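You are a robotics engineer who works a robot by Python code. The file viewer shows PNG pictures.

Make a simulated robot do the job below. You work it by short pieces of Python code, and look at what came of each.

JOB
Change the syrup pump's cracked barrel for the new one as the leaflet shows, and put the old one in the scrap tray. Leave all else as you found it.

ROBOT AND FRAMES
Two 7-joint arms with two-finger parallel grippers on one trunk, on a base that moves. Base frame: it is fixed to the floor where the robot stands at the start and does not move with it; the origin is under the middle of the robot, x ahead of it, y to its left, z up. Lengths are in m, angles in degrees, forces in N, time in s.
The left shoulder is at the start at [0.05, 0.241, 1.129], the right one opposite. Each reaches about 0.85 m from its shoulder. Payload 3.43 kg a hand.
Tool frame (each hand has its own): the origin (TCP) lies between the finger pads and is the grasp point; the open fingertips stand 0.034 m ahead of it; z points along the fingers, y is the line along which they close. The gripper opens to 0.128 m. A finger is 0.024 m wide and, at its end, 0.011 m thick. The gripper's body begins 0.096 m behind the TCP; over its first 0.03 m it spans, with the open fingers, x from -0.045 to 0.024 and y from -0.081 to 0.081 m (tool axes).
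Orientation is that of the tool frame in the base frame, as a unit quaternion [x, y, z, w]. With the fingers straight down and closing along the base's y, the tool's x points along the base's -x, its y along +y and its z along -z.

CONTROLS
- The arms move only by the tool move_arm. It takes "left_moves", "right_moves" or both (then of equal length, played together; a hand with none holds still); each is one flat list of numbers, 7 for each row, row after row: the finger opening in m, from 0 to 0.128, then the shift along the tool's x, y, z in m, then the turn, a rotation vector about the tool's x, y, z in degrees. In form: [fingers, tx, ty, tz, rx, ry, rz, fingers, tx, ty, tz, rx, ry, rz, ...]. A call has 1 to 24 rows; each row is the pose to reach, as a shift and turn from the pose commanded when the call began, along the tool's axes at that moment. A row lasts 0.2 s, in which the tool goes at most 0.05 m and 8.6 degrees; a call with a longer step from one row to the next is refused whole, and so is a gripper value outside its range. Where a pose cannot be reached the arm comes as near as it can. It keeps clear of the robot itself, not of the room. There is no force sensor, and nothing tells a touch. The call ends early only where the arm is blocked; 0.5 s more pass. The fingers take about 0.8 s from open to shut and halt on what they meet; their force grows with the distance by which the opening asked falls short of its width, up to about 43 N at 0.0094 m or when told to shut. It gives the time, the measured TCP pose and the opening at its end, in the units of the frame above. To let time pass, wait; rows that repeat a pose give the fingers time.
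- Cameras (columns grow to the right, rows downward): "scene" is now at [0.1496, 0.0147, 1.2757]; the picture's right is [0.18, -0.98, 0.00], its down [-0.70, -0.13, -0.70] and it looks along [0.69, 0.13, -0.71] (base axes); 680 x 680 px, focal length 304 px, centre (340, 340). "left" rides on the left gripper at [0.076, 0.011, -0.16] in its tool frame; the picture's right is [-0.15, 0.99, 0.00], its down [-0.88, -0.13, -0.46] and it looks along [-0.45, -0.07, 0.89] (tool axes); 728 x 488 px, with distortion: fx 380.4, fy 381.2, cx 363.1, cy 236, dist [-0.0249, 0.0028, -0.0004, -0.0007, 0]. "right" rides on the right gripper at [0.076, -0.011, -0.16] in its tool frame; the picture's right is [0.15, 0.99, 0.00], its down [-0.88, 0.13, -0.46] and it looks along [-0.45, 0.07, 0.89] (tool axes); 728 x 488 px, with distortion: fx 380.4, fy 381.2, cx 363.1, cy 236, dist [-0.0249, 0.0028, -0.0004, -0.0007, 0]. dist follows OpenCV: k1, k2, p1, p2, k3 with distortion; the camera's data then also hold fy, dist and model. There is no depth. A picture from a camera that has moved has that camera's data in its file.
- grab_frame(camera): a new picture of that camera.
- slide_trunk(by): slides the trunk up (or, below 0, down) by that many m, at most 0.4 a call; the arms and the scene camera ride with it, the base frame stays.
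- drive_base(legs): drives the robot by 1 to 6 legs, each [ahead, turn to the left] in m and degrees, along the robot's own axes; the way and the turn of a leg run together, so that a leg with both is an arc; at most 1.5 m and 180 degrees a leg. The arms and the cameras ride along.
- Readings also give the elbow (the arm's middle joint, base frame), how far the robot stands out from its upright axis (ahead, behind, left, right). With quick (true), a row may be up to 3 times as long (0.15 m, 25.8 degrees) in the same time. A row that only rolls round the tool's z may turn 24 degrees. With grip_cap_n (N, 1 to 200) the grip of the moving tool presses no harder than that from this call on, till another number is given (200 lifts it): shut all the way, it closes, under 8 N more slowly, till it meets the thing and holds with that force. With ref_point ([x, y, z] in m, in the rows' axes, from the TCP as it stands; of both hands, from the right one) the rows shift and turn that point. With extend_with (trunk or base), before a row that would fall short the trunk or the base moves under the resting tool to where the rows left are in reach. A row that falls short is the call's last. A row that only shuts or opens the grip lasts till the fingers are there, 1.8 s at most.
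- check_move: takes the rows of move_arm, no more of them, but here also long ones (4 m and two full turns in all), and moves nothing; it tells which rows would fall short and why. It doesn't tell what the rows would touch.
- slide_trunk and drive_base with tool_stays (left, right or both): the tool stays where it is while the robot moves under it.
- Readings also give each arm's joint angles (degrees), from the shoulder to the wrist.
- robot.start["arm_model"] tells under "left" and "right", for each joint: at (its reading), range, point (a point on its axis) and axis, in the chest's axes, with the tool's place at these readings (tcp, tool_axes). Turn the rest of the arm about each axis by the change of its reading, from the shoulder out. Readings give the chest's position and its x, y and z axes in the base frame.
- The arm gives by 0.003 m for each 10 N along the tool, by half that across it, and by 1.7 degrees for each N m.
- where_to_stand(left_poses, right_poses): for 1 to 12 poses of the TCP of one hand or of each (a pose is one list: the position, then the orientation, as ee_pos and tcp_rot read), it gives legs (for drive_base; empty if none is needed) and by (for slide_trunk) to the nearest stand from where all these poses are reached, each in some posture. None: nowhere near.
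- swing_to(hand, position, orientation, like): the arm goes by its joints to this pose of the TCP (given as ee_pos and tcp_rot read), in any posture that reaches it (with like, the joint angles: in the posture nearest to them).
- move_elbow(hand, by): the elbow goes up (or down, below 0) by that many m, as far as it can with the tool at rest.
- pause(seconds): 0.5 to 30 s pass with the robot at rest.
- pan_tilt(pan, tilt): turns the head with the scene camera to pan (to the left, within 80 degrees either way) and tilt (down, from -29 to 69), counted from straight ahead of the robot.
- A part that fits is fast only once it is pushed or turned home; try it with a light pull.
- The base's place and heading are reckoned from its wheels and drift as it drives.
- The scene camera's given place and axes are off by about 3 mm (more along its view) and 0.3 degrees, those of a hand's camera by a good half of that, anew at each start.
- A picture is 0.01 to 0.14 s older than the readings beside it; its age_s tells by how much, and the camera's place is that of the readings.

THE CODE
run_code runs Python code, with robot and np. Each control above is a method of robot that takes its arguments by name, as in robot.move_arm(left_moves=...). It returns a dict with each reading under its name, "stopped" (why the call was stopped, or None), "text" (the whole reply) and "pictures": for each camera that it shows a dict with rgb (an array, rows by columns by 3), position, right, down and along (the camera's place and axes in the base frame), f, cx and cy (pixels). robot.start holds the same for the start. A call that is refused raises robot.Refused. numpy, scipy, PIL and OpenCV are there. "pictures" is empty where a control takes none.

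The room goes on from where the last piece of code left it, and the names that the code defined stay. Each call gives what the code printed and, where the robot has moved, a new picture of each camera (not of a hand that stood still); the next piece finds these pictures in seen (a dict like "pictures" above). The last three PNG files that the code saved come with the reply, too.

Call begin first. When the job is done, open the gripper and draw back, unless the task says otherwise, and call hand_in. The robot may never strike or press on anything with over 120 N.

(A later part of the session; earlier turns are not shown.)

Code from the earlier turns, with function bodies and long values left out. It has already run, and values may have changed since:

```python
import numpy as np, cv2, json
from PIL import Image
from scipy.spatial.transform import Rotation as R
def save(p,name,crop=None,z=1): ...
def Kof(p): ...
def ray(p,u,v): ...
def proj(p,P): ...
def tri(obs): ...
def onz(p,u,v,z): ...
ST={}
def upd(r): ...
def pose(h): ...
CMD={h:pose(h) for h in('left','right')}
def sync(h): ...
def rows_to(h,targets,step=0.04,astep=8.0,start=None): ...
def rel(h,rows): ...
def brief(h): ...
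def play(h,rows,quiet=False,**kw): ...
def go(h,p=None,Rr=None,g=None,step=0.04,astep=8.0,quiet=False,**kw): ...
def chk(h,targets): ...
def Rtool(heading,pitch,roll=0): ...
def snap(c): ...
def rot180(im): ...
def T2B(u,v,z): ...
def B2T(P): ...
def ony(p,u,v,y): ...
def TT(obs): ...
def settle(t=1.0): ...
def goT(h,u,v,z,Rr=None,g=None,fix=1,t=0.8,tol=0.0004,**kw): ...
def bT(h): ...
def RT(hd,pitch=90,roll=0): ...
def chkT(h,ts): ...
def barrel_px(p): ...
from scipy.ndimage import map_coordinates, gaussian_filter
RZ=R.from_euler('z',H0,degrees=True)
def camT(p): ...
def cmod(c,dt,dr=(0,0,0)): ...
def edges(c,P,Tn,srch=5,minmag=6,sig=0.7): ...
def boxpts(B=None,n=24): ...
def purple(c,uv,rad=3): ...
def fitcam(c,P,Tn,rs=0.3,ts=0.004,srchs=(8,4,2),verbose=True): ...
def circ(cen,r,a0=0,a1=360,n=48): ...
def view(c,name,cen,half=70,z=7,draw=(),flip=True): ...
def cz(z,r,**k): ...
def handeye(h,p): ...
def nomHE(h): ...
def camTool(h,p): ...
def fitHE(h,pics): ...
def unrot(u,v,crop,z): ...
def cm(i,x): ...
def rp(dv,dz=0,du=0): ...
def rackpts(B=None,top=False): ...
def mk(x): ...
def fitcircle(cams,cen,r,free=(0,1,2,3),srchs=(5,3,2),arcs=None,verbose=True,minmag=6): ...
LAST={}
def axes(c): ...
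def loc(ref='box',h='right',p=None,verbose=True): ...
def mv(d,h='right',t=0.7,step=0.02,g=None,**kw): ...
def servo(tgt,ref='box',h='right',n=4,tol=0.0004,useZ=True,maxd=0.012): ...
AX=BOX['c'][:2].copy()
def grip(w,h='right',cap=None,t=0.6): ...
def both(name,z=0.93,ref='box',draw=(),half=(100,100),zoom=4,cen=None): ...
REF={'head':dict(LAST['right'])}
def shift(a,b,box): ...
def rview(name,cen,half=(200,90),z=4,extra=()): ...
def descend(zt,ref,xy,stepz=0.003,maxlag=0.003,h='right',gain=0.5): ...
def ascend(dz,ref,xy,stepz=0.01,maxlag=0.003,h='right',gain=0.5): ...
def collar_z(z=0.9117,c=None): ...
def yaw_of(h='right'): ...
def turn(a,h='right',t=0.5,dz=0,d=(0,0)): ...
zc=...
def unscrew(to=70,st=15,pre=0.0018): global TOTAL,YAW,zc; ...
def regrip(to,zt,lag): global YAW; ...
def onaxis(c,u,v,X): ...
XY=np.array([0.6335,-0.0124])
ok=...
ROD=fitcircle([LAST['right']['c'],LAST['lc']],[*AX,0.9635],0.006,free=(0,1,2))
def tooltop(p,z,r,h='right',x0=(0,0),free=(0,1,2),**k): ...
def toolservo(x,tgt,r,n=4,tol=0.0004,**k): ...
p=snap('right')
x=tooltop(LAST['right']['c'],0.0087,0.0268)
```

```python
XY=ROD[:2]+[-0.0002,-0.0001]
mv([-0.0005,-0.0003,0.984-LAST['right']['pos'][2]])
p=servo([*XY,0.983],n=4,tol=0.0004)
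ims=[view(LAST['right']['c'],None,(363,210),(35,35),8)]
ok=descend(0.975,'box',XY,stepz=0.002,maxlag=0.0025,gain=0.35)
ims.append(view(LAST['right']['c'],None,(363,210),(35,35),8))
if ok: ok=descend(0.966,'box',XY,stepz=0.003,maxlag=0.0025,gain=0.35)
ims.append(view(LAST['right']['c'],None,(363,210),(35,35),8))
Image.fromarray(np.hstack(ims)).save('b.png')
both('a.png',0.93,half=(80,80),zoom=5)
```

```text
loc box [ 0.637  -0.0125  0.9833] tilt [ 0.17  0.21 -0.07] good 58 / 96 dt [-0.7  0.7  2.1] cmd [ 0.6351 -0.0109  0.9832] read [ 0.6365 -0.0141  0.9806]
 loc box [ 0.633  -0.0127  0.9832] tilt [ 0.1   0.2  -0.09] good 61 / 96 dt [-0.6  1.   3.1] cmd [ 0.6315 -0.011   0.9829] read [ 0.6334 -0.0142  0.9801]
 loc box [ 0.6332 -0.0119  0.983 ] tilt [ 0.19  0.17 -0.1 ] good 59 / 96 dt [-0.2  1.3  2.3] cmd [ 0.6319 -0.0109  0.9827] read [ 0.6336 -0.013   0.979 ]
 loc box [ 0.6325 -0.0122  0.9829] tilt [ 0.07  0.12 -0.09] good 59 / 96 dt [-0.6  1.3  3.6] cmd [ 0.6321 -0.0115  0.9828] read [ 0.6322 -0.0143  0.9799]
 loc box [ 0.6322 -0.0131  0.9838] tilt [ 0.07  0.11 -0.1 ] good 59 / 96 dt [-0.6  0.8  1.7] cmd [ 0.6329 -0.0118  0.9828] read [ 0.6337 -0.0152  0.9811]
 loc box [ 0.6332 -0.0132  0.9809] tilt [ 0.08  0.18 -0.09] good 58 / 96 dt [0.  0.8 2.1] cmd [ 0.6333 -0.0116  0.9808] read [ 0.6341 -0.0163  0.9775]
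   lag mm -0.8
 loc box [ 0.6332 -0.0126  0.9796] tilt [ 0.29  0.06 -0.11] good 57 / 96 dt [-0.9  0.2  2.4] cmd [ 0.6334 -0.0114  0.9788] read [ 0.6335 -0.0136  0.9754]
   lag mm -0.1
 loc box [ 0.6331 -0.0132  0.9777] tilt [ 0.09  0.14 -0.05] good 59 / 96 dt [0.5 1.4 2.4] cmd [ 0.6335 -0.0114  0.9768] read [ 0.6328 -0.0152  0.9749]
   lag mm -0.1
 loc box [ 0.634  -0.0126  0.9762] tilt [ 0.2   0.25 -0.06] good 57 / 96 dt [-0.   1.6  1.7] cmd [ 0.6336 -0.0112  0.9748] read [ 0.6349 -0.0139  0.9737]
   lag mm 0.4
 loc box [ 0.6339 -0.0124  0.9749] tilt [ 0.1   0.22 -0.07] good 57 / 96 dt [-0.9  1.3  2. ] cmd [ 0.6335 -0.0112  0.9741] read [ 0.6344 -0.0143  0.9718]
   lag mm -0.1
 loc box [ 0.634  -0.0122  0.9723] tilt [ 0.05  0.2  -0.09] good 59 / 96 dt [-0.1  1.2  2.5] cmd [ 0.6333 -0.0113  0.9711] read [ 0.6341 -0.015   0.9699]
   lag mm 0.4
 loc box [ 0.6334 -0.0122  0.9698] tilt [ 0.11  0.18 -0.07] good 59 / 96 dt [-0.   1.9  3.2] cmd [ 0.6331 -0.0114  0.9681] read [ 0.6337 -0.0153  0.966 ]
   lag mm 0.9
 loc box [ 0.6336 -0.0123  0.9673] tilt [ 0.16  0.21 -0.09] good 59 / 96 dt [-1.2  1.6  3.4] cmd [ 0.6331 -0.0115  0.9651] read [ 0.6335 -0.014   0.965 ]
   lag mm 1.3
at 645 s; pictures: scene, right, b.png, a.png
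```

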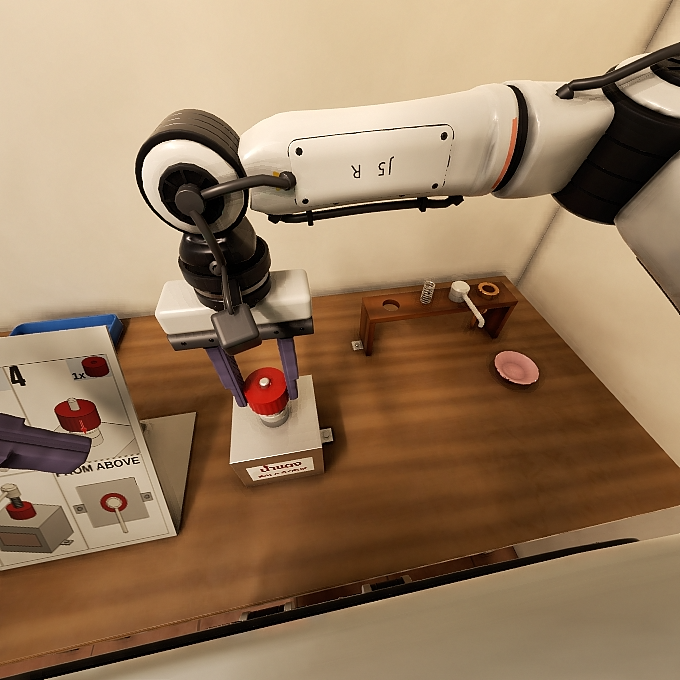

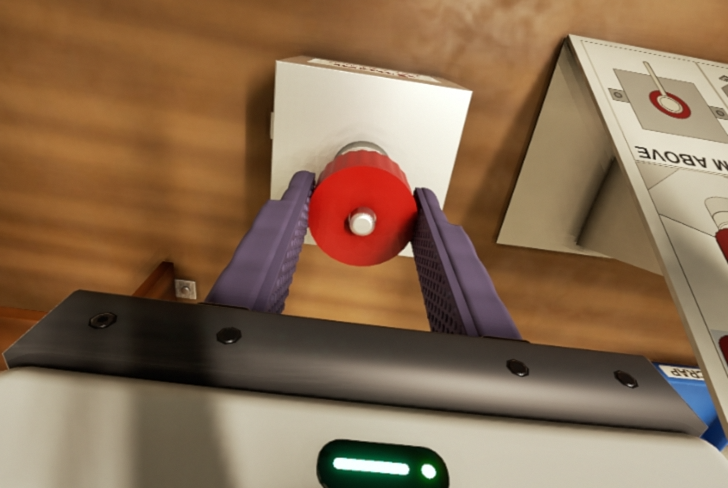

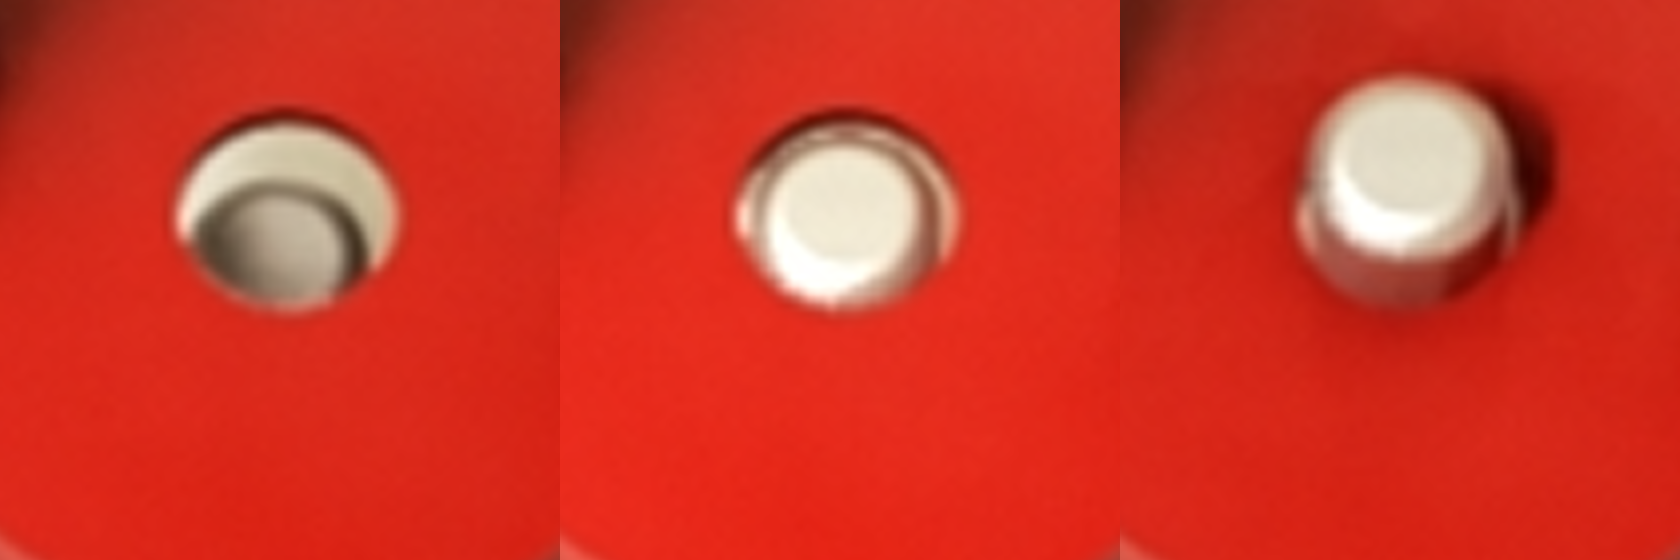

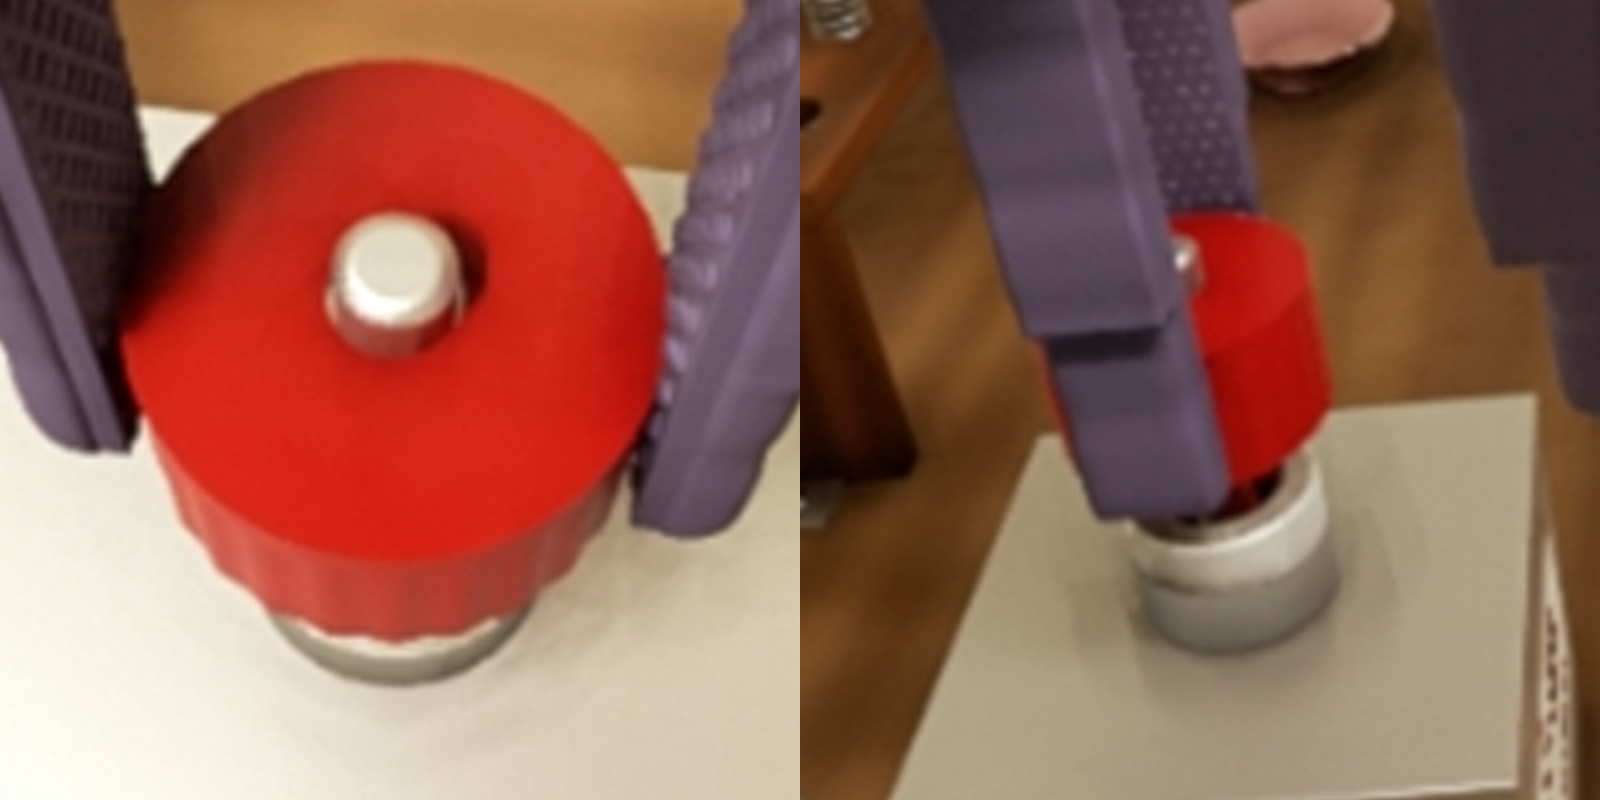

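```python
mv([0,0,-0.008]);loc()
go('right',None,RT(70),astep=8,quiet=True);settle(0.7);YAW=70
p=servo([*AX,0.954],n=3,tol=0.0005)
ok=descend(0.939,'box',AX,stepz=0.003,maxlag=0.0025,gain=0.35)
if ok: ok=descend(0.928,'box',AX,stepz=0.002,maxlag=0.0022,gain=0.3)
x=tooltop(LAST['right']['c'],0.0096,0.0268)
both('a.png',0.91,half=(80,80),zoom=5)
```

```text
loc box [ 0.633  -0.0125  0.9583] tilt [ 0.12  0.14 -0.08] good 62 / 96 dt [-0.9  1.4  2.3] cmd [ 0.6331 -0.0115  0.9571] read [ 0.6341 -0.0141  0.9536]
 loc box [ 0.6325 -0.0138  0.9582] tilt [0.04 0.06 0.05] good 67 / 96 dt [-0.1 -0.2  2.4] cmd [ 0.6331 -0.0115  0.9571] read [ 0.6311 -0.015   0.9556]
 loc box [ 0.634 -0.013  0.954] tilt [ 0.12  0.05 -0.03] good 70 / 96 dt [0.1 0.3 2.2] cmd [ 0.6346 -0.0103  0.953 ] read [ 0.6326 -0.013   0.9499]
 loc box [ 0.6343 -0.012   0.9538] tilt [0.1  0.15 0.01] good 68 / 96 dt [0.  0.2 3.4] cmd [ 0.6347 -0.0099  0.953 ] read [ 0.6335 -0.0134  0.951 ]
 loc box [ 0.634  -0.0129  0.9548] tilt [ 0.04  0.09 -0.03] good 71 / 96 dt [-0.5 -0.3  1.8] cmd [ 0.6344 -0.0103  0.9531] read [ 0.6338 -0.0136  0.9507]
 loc box [ 0.634  -0.013   0.9527] tilt [ 0.11  0.06 -0.05] good 70 / 96 dt [-1.  -0.1  3. ] cmd [ 0.6344 -0.0101  0.9501] read [ 0.6335 -0.0139  0.9493]
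   lag mm 0.9
 loc box [ 0.6342 -0.0131  0.9489] tilt [ 0.1   0.16 -0.01] good 71 / 96 dt [-1.3 -0.3  2. ] cmd [ 0.6344 -0.01    0.9471] read [ 0.6331 -0.0139  0.9449]
   lag mm 0.1
 loc box [ 0.6341 -0.0121  0.945 ] tilt [0.08 0.05 0.02] good 71 / 96 dt [-0.1 -1.4  2.9] cmd [ 0.6344 -0.0098  0.9441] read [ 0.6334 -0.0131  0.9408]
   lag mm -0.8
 loc box [ 0.6335 -0.0126  0.9416] tilt [0.12 0.15 0.03] good 75 / 96 dt [0.6 0.1 1.8] cmd [ 0.6343 -0.0099  0.9411] read [ 0.6341 -0.013   0.9394]
   lag mm -1.2
 loc box [ 0.6345 -0.0128  0.94  ] tilt [ 0.14  0.07 -0.02] good 76 / 96 dt [ 0.9 -1.   3.1] cmd [ 0.6345 -0.0099  0.9381] read [ 0.6334 -0.0133  0.9357]
   lag mm 0.2
 loc box [ 0.6346 -0.0128  0.9388] tilt [ 0.14  0.16 -0.02] good 77 / 96 dt [-0.1 -0.9  3.7] cmd [ 0.6344 -0.0098  0.9374] read [ 0.6343 -0.0137  0.9352]
   lag mm -0.2
 loc box [ 0.6345 -0.0128  0.9368] tilt [0.12 0.14 0.02] good 75 / 96 dt [ 0.3 -1.2  2.5] cmd [ 0.6342 -0.0097  0.9354] read [ 0.6342 -0.0137  0.9342]
   lag mm -0.0
 loc box [ 0.6343 -0.0129  0.9347] tilt [0.05 0.15 0.01] good 73 / 96 dt [-1.1  0.3  2.2] cmd [ 0.634  -0.0096  0.9334] read [ 0.6338 -0.0131  0.931 ]
   lag mm -0.1
 loc box [ 0.6341 -0.0133  0.9325] tilt [0.15 0.12 0.  ] good 73 / 96 dt [-0.4  0.   2.5] cmd [ 0.6339 -0.0095  0.9314] read [ 0.6348 -0.0133  0.9297]
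   lag mm -0.3
 loc box [ 0.6338 -0.0135  0.9317] tilt [-0.04  0.09  0.02] good 74 / 96 dt [-1.1 -0.2  2.4] cmd [ 0.6339 -0.0092  0.9294] read [ 0.6324 -0.0137  0.928 ]
   lag mm 0.9
 loc box [ 0.6339 -0.0134  0.9315] tilt [-0.07  0.08  0.  ] good 74 / 96 dt [-1.1 -0.2  2.2] cmd [ 0.634  -0.0089  0.9274] read [ 0.6324 -0.0137  0.928 ]
   lag mm 2.7
   HELD UP
circle [-0.0009  0.0002  0.0112  0.0268] med 0.09 n 39
at 666 s; pictures: scene, right, a.png
```

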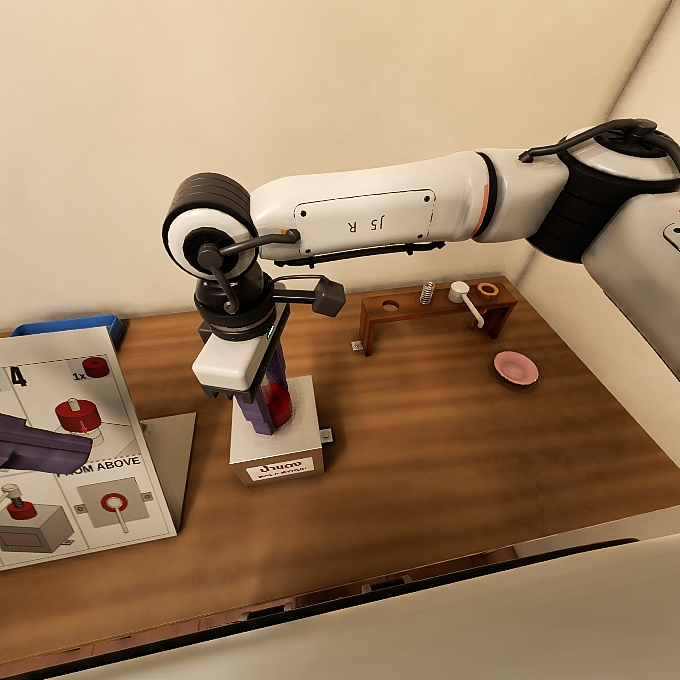

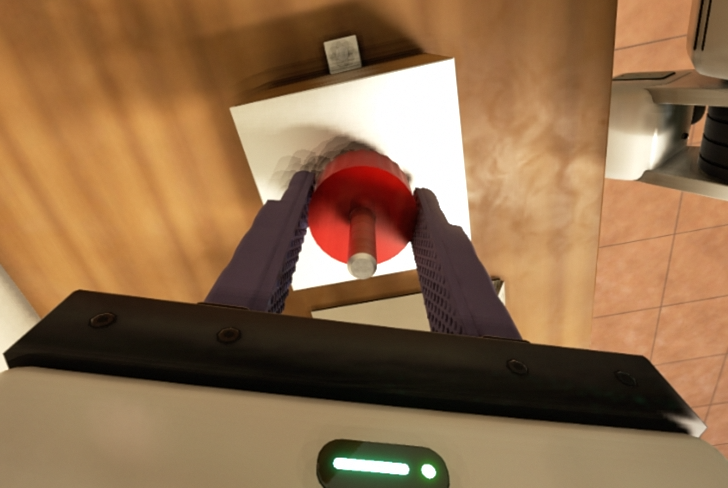

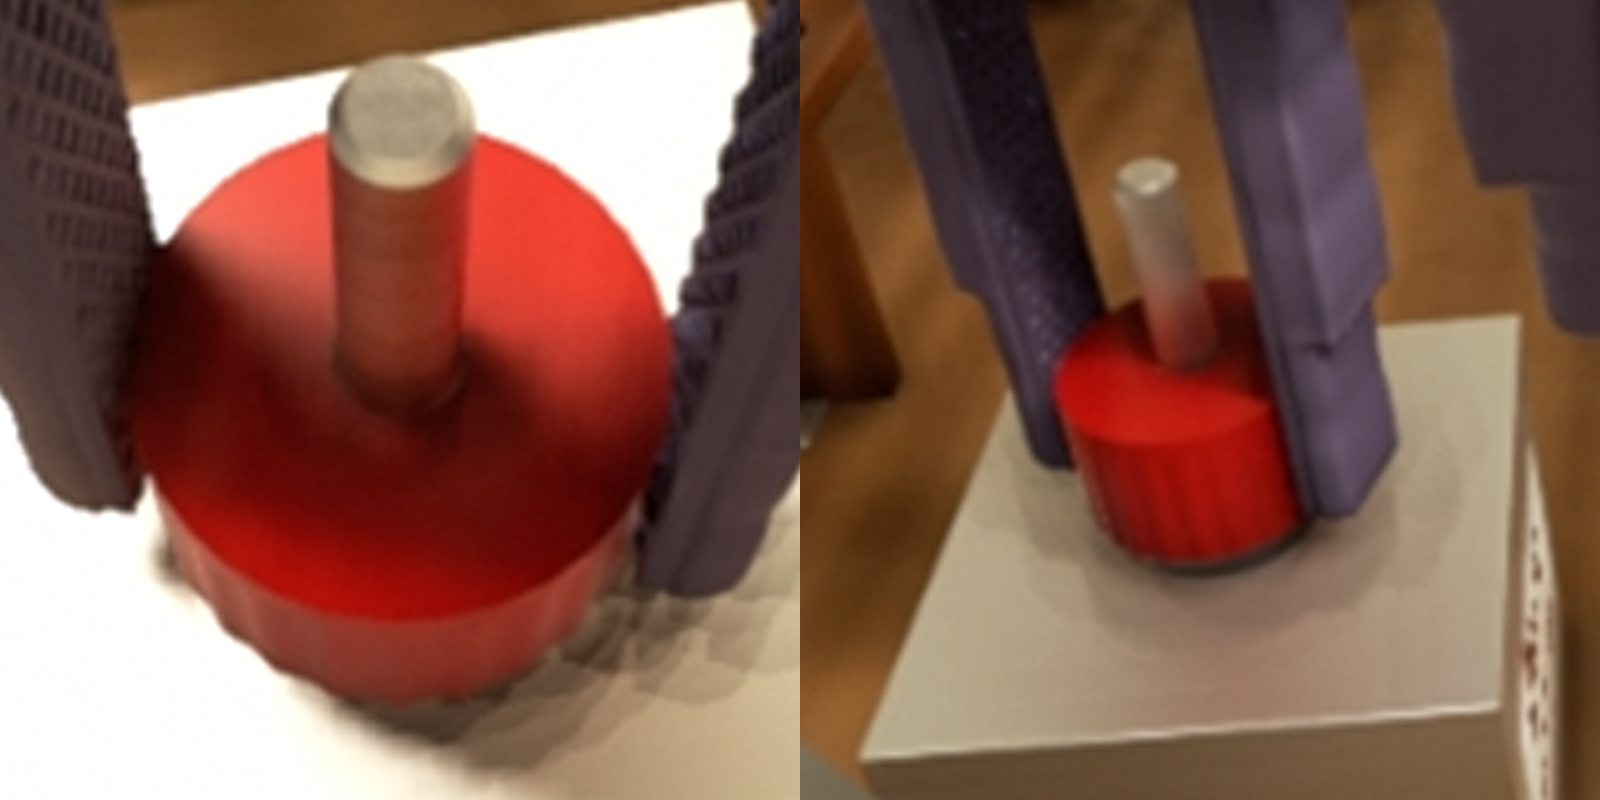

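```python
def screw(to=-80,st=15,pre=0.0015,lag0=0.0,stiff=0.9):
    global YAW,IN,zc
    z0=LAST['right']['pos'][2];c0=CMD['right'][0][2]+lag0
    if abs(pre-lag0)>1e-4: mv([0,0,-(pre-lag0)],t=0)
    while YAW>to+0.1:
        a=min(st,YAW-to)
        r=go('right',None,R.from_euler('z',-a,degrees=True)*CMD['right'][1],astep=5,quiet=True);settle(0.5)
        YAW-=a;IN+=a;p=loc(verbose=False);x=collar_z(zc);zc=x[2]
        lag=((p[2]-z0)-(CMD['right'][0][2]-c0))*1000
        print('in',IN,'yaw',YAW,'meas',round(yaw_of(),2),'tcp',np.round(p,4),'collar',np.round(x[:3],4),'lag',round(lag,1),'good',LAST['right']['good'],'grip',ST['right_grip_width'])
        if yaw_of()-YAW>stiff or r['stopped']: print('stiff');return 'stiff',lag
        if abs(lag-pre*1000)>0.4: mv([0,0,-(pre-lag/1000)],t=0)
    return 'end',lag
mv([0,-0.0008,0.0007]);loc()
IN=0;zc=0.921
res=screw(lag0=0.002,pre=0.002);print(res)
# light test pull
zb=LAST['right']['pos'][2]
mv([0,0,res[1]/1000+0.003]);p=loc();print('rose',(p[2]-zb)*1000)
mv([0,0,-0.003]);p=loc();res=(res[0],0.0)
both('a.png',0.91,half=(80,80),zoom=5)
```

```text
loc box [ 0.6338 -0.0135  0.9317] tilt [-0.04  0.07  0.  ] good 73 / 96 dt [-1.2 -0.2  2.3] cmd [ 0.634  -0.0097  0.9281] read [ 0.6324 -0.0137  0.928 ]
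in 15 yaw 55 meas 55.29 tcp [ 0.6337 -0.0134  0.9316] collar [ 0.6339 -0.0127  0.9209] lag 1.9 good 82 grip 0.0527
in 30 yaw 40 meas 40.25 tcp [ 0.6336 -0.0132  0.9315] collar [ 0.634  -0.0126  0.9209] lag 1.9 good 79 grip 0.0527
in 45 yaw 25 meas 25.2 tcp [ 0.6334 -0.013   0.9313] collar [ 0.6339 -0.0127  0.9208] lag 1.6 good 80 grip 0.0527
in 60 yaw 10 meas 10.21 tcp [ 0.6332 -0.0128  0.9313] collar [ 0.6338 -0.0126  0.9208] lag 1.6 good 73 grip 0.0527
in 75 yaw -5 meas -4.88 tcp [ 0.6333 -0.0126  0.931 ] collar [ 0.6339 -0.0126  0.9205] lag 1.4 good 70 grip 0.0527
in 90 yaw -20 meas -19.8 tcp [ 0.6332 -0.0125  0.931 ] collar [ 0.6338 -0.0126  0.9205] lag 1.9 good 68 grip 0.0527
in 105 yaw -35 meas -34.87 tcp [ 0.6332 -0.0123  0.9309] collar [ 0.6339 -0.0125  0.9203] lag 1.9 good 77 grip 0.0527
in 120 yaw -50 meas -49.89 tcp [ 0.6334 -0.0121  0.9306] collar [ 0.634  -0.0125  0.92  ] lag 1.6 good 78 grip 0.0527
in 135 yaw -65 meas -64.88 tcp [ 0.6336 -0.0119  0.9306] collar [ 0.634  -0.0125  0.9199] lag 1.5 good 80 grip 0.0527
in 150 yaw -80 meas -80.06 tcp [ 0.6336 -0.0118  0.9305] collar [ 0.6339 -0.0125  0.9198] lag 1.9 good 74 grip 0.0527
('end', np.float64(1.91803363455878))
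 loc box [ 0.6336 -0.0118  0.9305] tilt [ 0.06  0.01 -0.07] good 74 / 96 dt [1.  1.9 3.2] cmd [ 0.634  -0.0097  0.9319] read [ 0.6333 -0.0146  0.9265]
rose 0.0642108150263887
 loc box [ 0.6337 -0.0118  0.9305] tilt [ 0.05 -0.01 -0.06] good 74 / 96 dt [1.  1.8 3.1] cmd [ 0.634  -0.0097  0.9289] read [ 0.6333 -0.0146  0.9265]
at 684 s; pictures: scene, right, a.png
```

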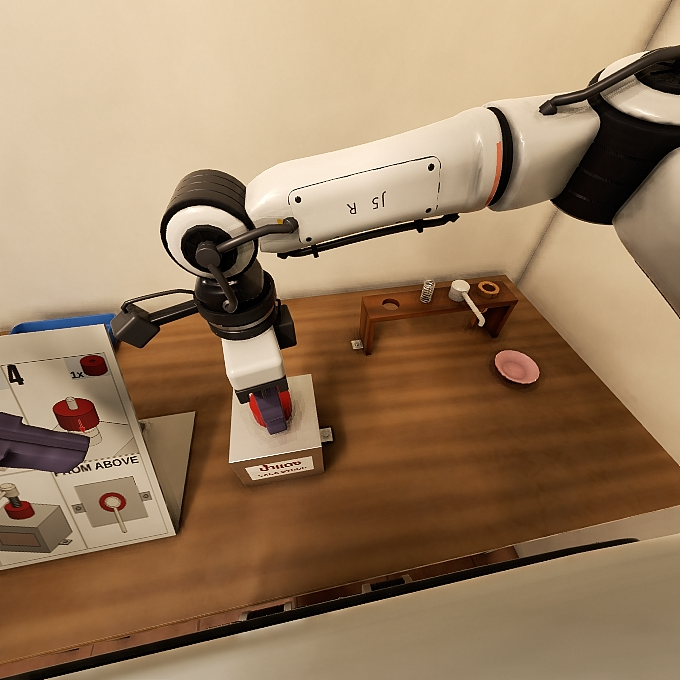

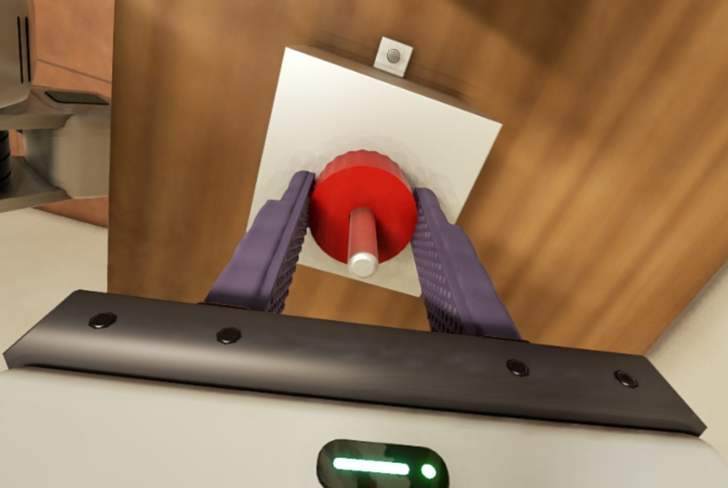

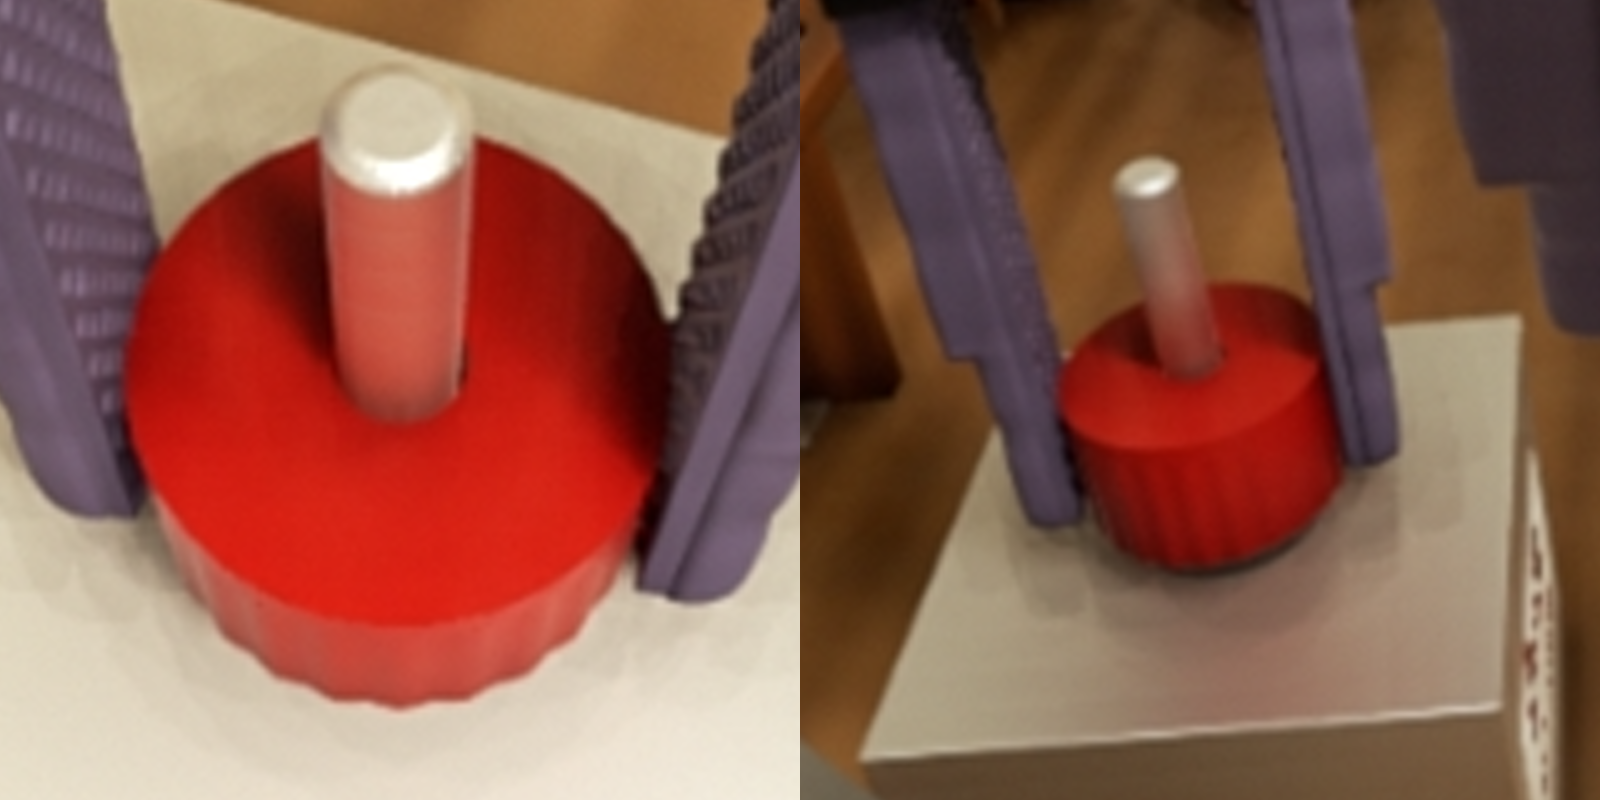

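```python
def regrip2(to,zt,lag):
    global YAW
    if abs(lag)>0.1: mv([0,0,lag/1000],t=0)
    grip(0.07)
    go('right',None,RT(to),astep=15,quiet=True);settle(0.8);YAW=to
    p=servo([*AX,zt],n=3,tol=0.0004)
    grip(0.0,cap=43,t=0.8);loc()
for k in range(3):
    regrip2(70,0.9307-IN/360*0.003,res[1])
    res=screw(st=30,pre=0.001);print(res)
    if res[0]!='end':break
bT('right')
both('a.png',0.91,half=(80,80),zoom=5)
```

```text
grip 0.0698
 loc box [ 0.6355 -0.0125  0.9306] tilt [ 0.29 -0.04  0.17] good 77 / 96 dt [ 0.  -0.8  2.1] cmd [ 0.634  -0.0097  0.9289] read [ 0.6344 -0.0128  0.9273]
 loc box [ 0.633  -0.0121  0.9292] tilt [ 0.26 -0.02  0.2 ] good 77 / 96 dt [-1.3 -1.3  2.2] cmd [ 0.6325 -0.0098  0.9277] read [ 0.6326 -0.013   0.9262]
 loc box [ 0.6337 -0.0133  0.9293] tilt [ 0.27 -0.04  0.2 ] good 76 / 96 dt [-0.1 -0.9  1.7] cmd [ 0.6333 -0.0101  0.9279] read [ 0.6343 -0.0133  0.9258]
 loc box [ 0.634  -0.0123  0.9292] tilt [ 0.29 -0.    0.19] good 76 / 96 dt [ 0.  -0.2  3. ] cmd [ 0.6335 -0.0095  0.928 ] read [ 0.6343 -0.0133  0.9262]
 grip 0.0527
 loc box [ 0.6342 -0.0124  0.9292] tilt [ 0.19 -0.13  0.14] good 74 / 96 dt [-0.6 -1.4  1.6] cmd [ 0.6335 -0.0095  0.928 ] read [ 0.6345 -0.0135  0.9262]
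in 180 yaw 40 meas 40.26 tcp [ 0.6345 -0.0124  0.9289] collar [ 0.634  -0.0126  0.9196] lag 0.7 good 78 grip 0.0527
in 210 yaw 10 meas 9.84 tcp [ 0.6344 -0.0126  0.9286] collar [ 0.6338 -0.0126  0.9196] lag 0.4 good 73 grip 0.0527
in 240 yaw -20 meas -20.12 tcp [ 0.6343 -0.0128  0.9283] collar [ 0.6338 -0.0125  0.9192] lag 0.7 good 68 grip 0.0527
in 270 yaw -50 meas -49.89 tcp [ 0.6342 -0.013   0.928 ] collar [ 0.634  -0.0126  0.9186] lag 0.4 good 81 grip 0.0527
in 300 yaw -80 meas -79.77 tcp [ 0.6338 -0.0129  0.9279] collar [ 0.6339 -0.0125  0.9185] lag 0.9 good 74 grip 0.0527
('end', np.float64(0.8646172936546126))
 grip 0.0695
 loc box [ 0.6336 -0.0123  0.9272] tilt [ 0.22 -0.21  0.24] good 75 / 96 dt [-1.6 -0.8  3.2] cmd [ 0.6335 -0.0095  0.9266] read [ 0.6333 -0.0133  0.9243]
 loc box [ 0.6337 -0.0124  0.9281] tilt [ 0.26 -0.29  0.22] good 76 / 96 dt [-0.1 -0.5  3. ] cmd [ 0.6339 -0.0097  0.9276] read [ 0.6339 -0.0123  0.9243]
 grip 0.0526
 loc box [ 0.634  -0.0125  0.928 ] tilt [ 0.21 -0.34  0.22] good 75 / 96 dt [-0.2 -0.5  2.9] cmd [ 0.6339 -0.0097  0.9276] read [ 0.6338 -0.0139  0.9244]
in 330 yaw 40 meas 39.96 tcp [ 0.6344 -0.0125  0.9277] collar [ 0.634  -0.0127  0.9181] lag 0.6 good 79 grip 0.0526
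in 360 yaw 10 meas 9.9 tcp [ 0.6343 -0.0126  0.9276] collar [ 0.6339 -0.0127  0.9182] lag 0.6 good 73 grip 0.0526
in 390 yaw -20 meas -20.14 tcp [ 0.6341 -0.0128  0.9273] collar [ 0.6338 -0.0126  0.918 ] lag 0.7 good 68 grip 0.0526
in 420 yaw -50 meas -49.8 tcp [ 0.6342 -0.0129  0.927 ] collar [ 0.6341 -0.0126  0.9173] lag 0.5 good 79 grip 0.0526
in 450 yaw -80 meas -80.03 tcp [ 0.6338 -0.0128  0.9268] collar [ 0.6338 -0.0125  0.9173] lag 0.8 good 74 grip 0.0526
('end', np.float64(0.8059789798666728))
 grip 0.0696
 loc box [ 0.6342 -0.0115  0.9272] tilt [-0.07  0.24 -0.02] good 76 / 96 dt [ 0.3 -0.9  2.6] cmd [ 0.6339 -0.0097  0.9264] read [ 0.6343 -0.0108  0.9233]
 loc box [ 0.6349 -0.0138  0.9272] tilt [-0.    0.26 -0.06] good 77 / 96 dt [-0.5  0.2  2.4] cmd [ 0.6337 -0.0107  0.9262] read [ 0.6332 -0.0157  0.9224]
 loc box [ 0.6341 -0.0125  0.9273] tilt [-0.06  0.25 -0.04] good 77 / 96 dt [ 0.3 -0.2  2.7] cmd [ 0.6329 -0.0097  0.926 ] read [ 0.6339 -0.0117  0.9238]
 grip 0.0529
 loc box [ 0.6342 -0.0125  0.9272] tilt [-0.09  0.23  0.01] good 71 / 96 dt [ 0.2 -0.   2.6] cmd [ 0.6329 -0.0097  0.926 ] read [ 0.6341 -0.0118  0.9238]
in 480 yaw 40 meas 40.19 tcp [ 0.6344 -0.0125  0.9269] collar [ 0.634  -0.0127  0.9172] lag 0.7 good 78 grip 0.0529
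in 510 yaw 10 meas 9.82 tcp [ 0.6342 -0.0127  0.9267] collar [ 0.6338 -0.0127  0.917 ] lag 0.5 good 72 grip 0.0529
in 540 yaw -20 meas -20.03 tcp [ 0.6341 -0.0129  0.9263] collar [ 0.6338 -0.0126  0.9166] lag 0.7 good 70 grip 0.0529
in 570 yaw -50 meas -50.15 tcp [ 0.6341 -0.0129  0.9261] collar [ 0.6341 -0.0126  0.9161] lag 0.5 good 78 grip 0.0529
in 600 yaw -80 meas -79.95 tcp [ 0.6338 -0.0127  0.9259] collar [ 0.6339 -0.0125  0.916 ] lag 0.8 good 74 grip 0.0529
('end', np.float64(0.7883437802933546))
right T [ 0.6329 -0.0162  0.9225] err mm [ 0.  -6.5 -1.5] rot err [-0.01 -0.26 -0.07] grip 0.0529 J [103.7, 7.0, -99.1, 99.3, -77.8, 80.8, -10.0] elb [ 0.61 -0.31  1.2 ] t 746.4
at 746 s; pictures: scene, right, a.png
```

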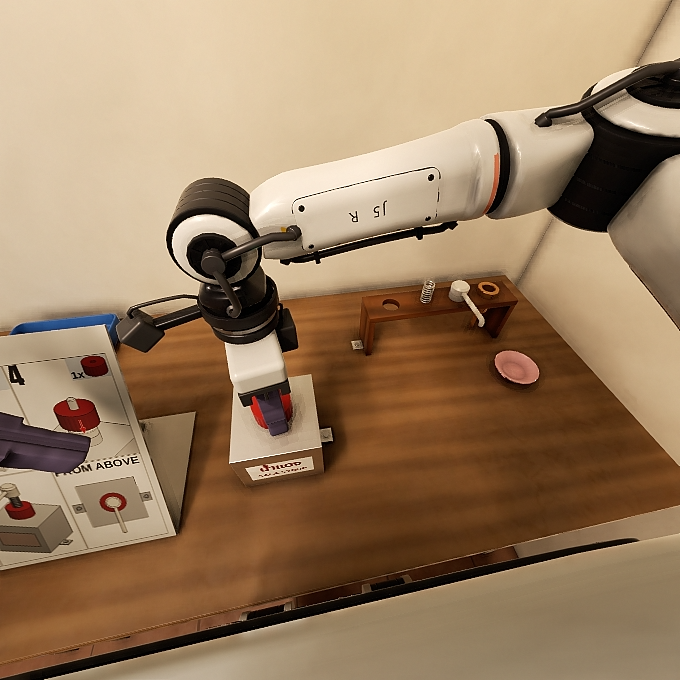

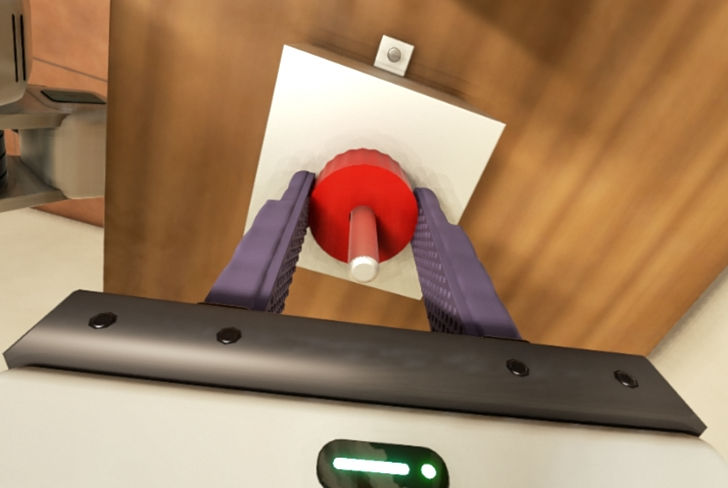

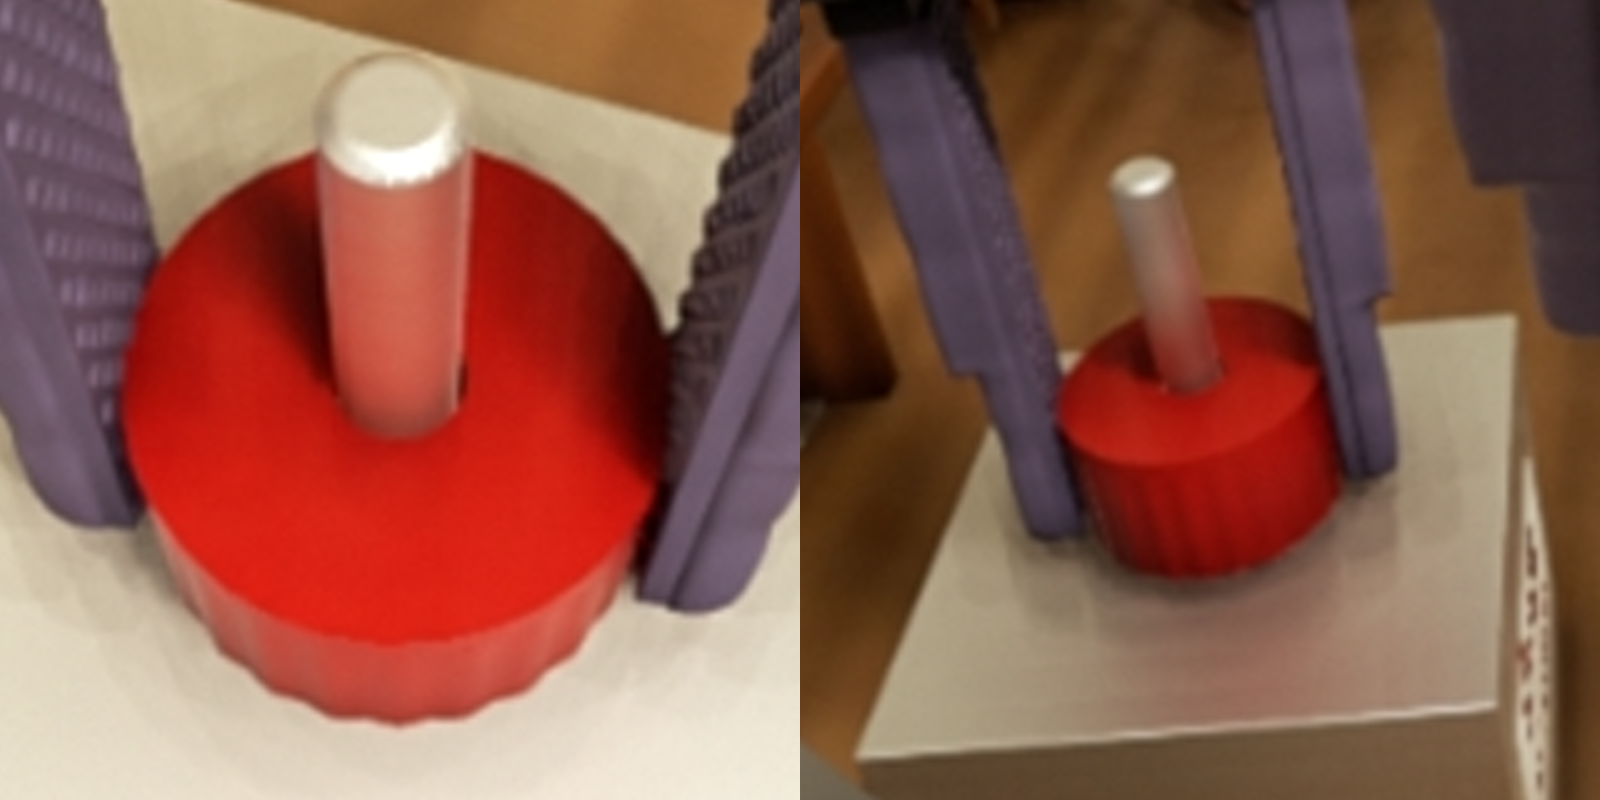

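```python
for k in range(2):
    regrip2(70,0.9307-IN/360*0.003,res[1])
    res=screw(st=30,pre=0.001);print(res)
    if res[0]!='end':break
if res[0]=='end':
    regrip2(70,0.9307-IN/360*0.003,res[1])
    res=screw(to=-50,st=15,pre=0.001);print(res)
bT('right')
```

```text
grip 0.0698
 loc box [ 0.6339 -0.012   0.9255] tilt [ 0.1   0.12 -0.07] good 75 / 96 dt [ 1.  -0.4  3. ] cmd [ 0.6329 -0.0097  0.9247] read [ 0.634  -0.0129  0.9216]
 loc box [ 0.6338 -0.013   0.9265] tilt [ 0.08  0.11 -0.08] good 76 / 96 dt [-0.2 -0.8  2.6] cmd [ 0.633  -0.0102  0.925 ] read [ 0.633  -0.0138  0.9239]
 loc box [ 0.6339 -0.0125  0.9261] tilt [ 0.07  0.12 -0.07] good 75 / 96 dt [-0.2 -0.7  2.7] cmd [ 0.6331 -0.0098  0.9244] read [ 0.6324 -0.0137  0.9224]
 grip 0.0527
 loc box [ 0.6342 -0.0125  0.9261] tilt [-0.01  0.1   0.29] good 71 / 96 dt [-0.5 -0.2  2.9] cmd [ 0.6331 -0.0098  0.9244] read [ 0.6327 -0.0138  0.9224]
in 630 yaw 40 meas 39.85 tcp [ 0.6343 -0.0125  0.9258] collar [ 0.634  -0.0126  0.9158] lag 0.7 good 77 grip 0.0527
in 660 yaw 10 meas 9.9 tcp [ 0.6343 -0.0128  0.9254] collar [ 0.6339 -0.0127  0.9157] lag 0.3 good 73 grip 0.0527
in 690 yaw -20 meas -20.12 tcp [ 0.634  -0.0128  0.9252] collar [ 0.6338 -0.0126  0.9155] lag 0.8 good 70 grip 0.0527
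in 720 yaw -50 meas -50.01 tcp [ 0.6341 -0.0129  0.9249] collar [ 0.634  -0.0126  0.9149] lag 0.4 good 80 grip 0.0527
in 750 yaw -80 meas -79.98 tcp [ 0.6338 -0.0127  0.9248] collar [ 0.6339 -0.0125  0.9148] lag 0.9 good 74 grip 0.0527
('end', np.float64(0.8792567582892596))
 grip 0.0697
 loc box [ 0.6339 -0.0124  0.9243] tilt [0.27 0.15 0.19] good 74 / 96 dt [0.6 0.1 3.2] cmd [ 0.6331 -0.0098  0.923 ] read [ 0.6333 -0.0128  0.9193]
 grip 0.0526
 loc box [ 0.6342 -0.0125  0.9242] tilt [0.23 0.07 0.2 ] good 71 / 96 dt [0.6 0.2 3.2] cmd [ 0.6331 -0.0098  0.923 ] read [ 0.6337 -0.0129  0.9193]
in 780 yaw 40 meas 40.04 tcp [ 0.6344 -0.0125  0.924 ] collar [ 0.6339 -0.0127  0.9148] lag 0.8 good 78 grip 0.0526
in 810 yaw 10 meas 9.74 tcp [ 0.6343 -0.0127  0.9236] collar [ 0.6338 -0.0127  0.9145] lag 0.5 good 70 grip 0.0526
in 840 yaw -20 meas -19.9 tcp [ 0.6341 -0.0129  0.9233] collar [ 0.6338 -0.0126  0.9141] lag 0.7 good 69 grip 0.0526
in 870 yaw -50 meas -50.18 tcp [ 0.6341 -0.0129  0.923 ] collar [ 0.634  -0.0126  0.9136] lag 0.4 good 80 grip 0.0526
in 900 yaw -80 meas -80.02 tcp [ 0.6337 -0.0128  0.9229] collar [ 0.6339 -0.0125  0.9135] lag 0.8 good 74 grip 0.0526
('end', np.float64(0.8215246135565568))
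 grip 0.0697
 loc box [ 0.6327 -0.0124  0.9228] tilt [ 0.29 -0.2   0.03] good 75 / 96 dt [-0.3 -0.4  2.9] cmd [ 0.6331 -0.0098  0.9217] read [ 0.6327 -0.012   0.9191]
 loc box [ 0.6338 -0.0125  0.9237] tilt [ 0.33 -0.21  0.03] good 75 / 96 dt [ 0.2 -0.5  3. ] cmd [ 0.6344 -0.0099  0.9221] read [ 0.6333 -0.0127  0.9194]
 grip 0.0529
 loc box [ 0.634  -0.0127  0.9238] tilt [ 0.26 -0.24  0.03] good 73 / 96 dt [ 0.3 -0.4  3.3] cmd [ 0.6344 -0.0099  0.9221] read [ 0.6337 -0.0128  0.9194]
in 915 yaw 55 meas 55.11 tcp [ 0.6342 -0.0126  0.9236] collar [ 0.6339 -0.0127  0.9135] lag 0.7 good 81 grip 0.0529
in 930 yaw 40 meas 39.81 tcp [ 0.6342 -0.0125  0.9234] collar [ 0.634  -0.0126  0.9132] lag 0.6 good 77 grip 0.0529
in 945 yaw 25 meas 25.13 tcp [ 0.6341 -0.0125  0.9234] collar [ 0.6338 -0.0127  0.9134] lag 1.0 good 79 grip 0.0529
in 960 yaw 10 meas 9.87 tcp [ 0.6341 -0.0126  0.9232] collar [ 0.6338 -0.0127  0.9132] lag 0.8 good 71 grip 0.0529
in 975 yaw -5 meas -5.06 tcp [ 0.634  -0.0126  0.9231] collar [ 0.6337 -0.0126  0.9133] lag 0.7 good 67 grip 0.0529
in 990 yaw -20 meas -20.08 tcp [ 0.634  -0.0127  0.9229] collar [ 0.6338 -0.0126  0.913 ] lag 0.5 good 66 grip 0.0529
in 1005 yaw -35 meas -35.04 tcp [ 0.634  -0.0126  0.9229] collar [ 0.6339 -0.0125  0.9127] lag 1.0 good 76 grip 0.0529
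in 1020 yaw -50 meas -49.83 tcp [ 0.6341 -0.0127  0.9227] collar [ 0.634  -0.0125  0.9125] lag 0.8 good 80 grip 0.0529
('end', np.float64(0.7568181562475074))
right T [ 0.6332 -0.0153  0.9196] err mm [-1.2 -5.3 -0.6] rot err [-0.36 -0.03 -0.  ] grip 0.0529 J [101.2, 7.0, -97.2, 98.8, -79.7, 82.9, -40.0] elb [ 0.62 -0.31  1.19] t 806.3
at 806 s; pictures: scene, right
```

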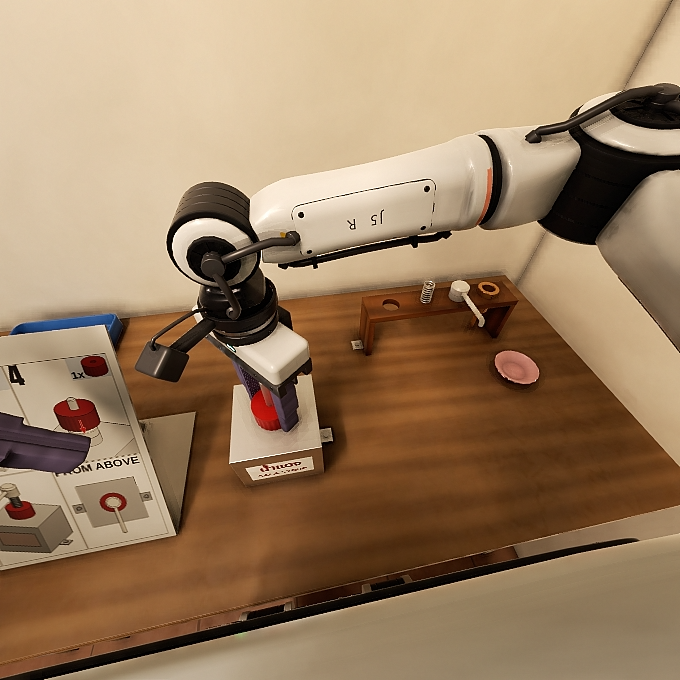

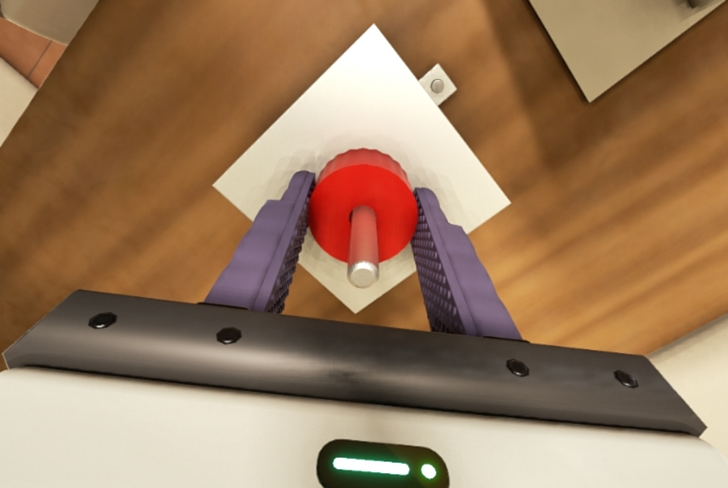

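```python
regrip2(50,0.9307-IN/360*0.003,res[1])
base=LAST['right']['c'];y0=yaw_of()-YAW
def ribs(c):
    # radial profile of the collar's lower silhouette in the tool frame -> phase of the ribs
    ct=camTool('right',c);im=c['rgb'].astype(float);red=im[...,0]-0.5*(im[...,1]+im[...,2])
    a=np.radians(np.linspace(-45,45,181));out=[]
    rr=np.linspace(0.023,0.031,33)
    for t in a:
        uv=proj(ct,np.stack([rr*np.cos(t),rr*np.sin(t),0*rr+0.0396],1));v=map_coordinates(red,[uv[:,1],uv[:,0]],order=1)
        out.append(np.clip((v-v[-4:].mean())/(v[:4].mean()-v[-4:].mean()),0,1).sum())
    o=np.array(out);o-=np.polyval(np.polyfit(a,o,3),a)
    best=max(range(16,33),key=lambda n:abs((o*np.exp(-1j*n*a)).sum()))
    return best,round(float(np.degrees(np.angle((o*np.exp(-1j*24*a)).sum()))/24),2)
print('ribs',ribs(base),'orig',ribs(REF['collar']['c']))
mv([0,0,-0.0012],t=0)
steps=[10,10,10,5,5,4]+[2]*20
for a in steps:
    r=go('right',None,R.from_euler('z',-a,degrees=True)*CMD['right'][1],astep=3,quiet=True);settle(0.5)
    YAW-=a;IN+=a;p=loc(verbose=False);x=collar_z(0.9123);lagy=yaw_of()-YAW
    print('in',IN,'yaw',YAW,'lag deg',round(lagy,2),'tcp z',round(p[2],4),'collar',round(x[2],4),'ribs',ribs(LAST['right']['c']),'grip',ST['right_grip_width'])
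    if lagy>0.9 or r['stopped']:break
```

```text
grip 0.0696
 loc box [ 0.6338 -0.0125  0.9226] tilt [0.31 0.01 0.1 ] good 81 / 96 dt [0.1 0.3 3.5] cmd [ 0.6344 -0.0099  0.921 ] read [ 0.6339 -0.0145  0.9201]
 grip 0.0528
 loc box [ 0.6342 -0.0127  0.9226] tilt [0.22 0.01 0.08] good 81 / 96 dt [-0.9 -0.8  2.4] cmd [ 0.6344 -0.0099  0.921 ] read [ 0.6342 -0.0147  0.92  ]
ribs (23, -3.35) orig (25, 6.53)
in 1030 yaw 40 lag deg 0.09 tcp z 0.9224 collar 0.9125 ribs (24, -3.2) grip 0.0528
in 1040 yaw 30 lag deg -0.0 tcp z 0.9224 collar 0.9125 ribs (24, -2.94) grip 0.0528
in 1050 yaw 20 lag deg 0.07 tcp z 0.9224 collar 0.9125 ribs (24, -3.36) grip 0.0528
in 1055 yaw 15 lag deg 0.11 tcp z 0.9222 collar 0.9124 ribs (25, -3.96) grip 0.0528
in 1060 yaw 10 lag deg 0.12 tcp z 0.9222 collar 0.9124 ribs (25, -3.62) grip 0.0528
in 1064 yaw 6 lag deg -0.1 tcp z 0.9222 collar 0.9124 ribs (25, -3.68) grip 0.0528
in 1066 yaw 4 lag deg 0.08 tcp z 0.9221 collar 0.9124 ribs (25, -3.67) grip 0.0528
in 1068 yaw 2 lag deg -0.07 tcp z 0.9222 collar 0.9124 ribs (25, -3.65) grip 0.0528
in 1070 yaw 0 lag deg -0.03 tcp z 0.9221 collar 0.9123 ribs (25, -3.5) grip 0.0528
in 1072 yaw -2 lag deg 0.15 tcp z 0.9222 collar 0.9123 ribs (25, -3.44) grip 0.0528
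in 1074 yaw -4 lag deg 0.19 tcp z 0.9221 collar 0.9124 ribs (25, -3.61) grip 0.0528
in 1076 yaw -6 lag deg 0.41 tcp z 0.9221 collar 0.9123 ribs (25, -3.17) grip 0.0528
in 1078 yaw -8 lag deg 0.39 tcp z 0.9221 collar 0.9122 ribs (25, -3.09) grip 0.0528
in 1080 yaw -10 lag deg 0.5 tcp z 0.9221 collar 0.9122 ribs (25, -3.29) grip 0.0528
in 1082 yaw -12 lag deg 0.5 tcp z 0.9221 collar 0.9124 ribs (25, -3.29) grip 0.0528
in 1084 yaw -14 lag deg 0.81 tcp z 0.9221 collar 0.9124 ribs (25, -3.01) grip 0.0528
in 1086 yaw -16 lag deg 0.78 tcp z 0.9221 collar 0.9122 ribs (25, -2.98) grip 0.0528
in 1088 yaw -18 lag deg 0.94 tcp z 0.9221 collar 0.9123 ribs (25, -2.99) grip 0.0528
at 833 s; pictures: scene, right
```

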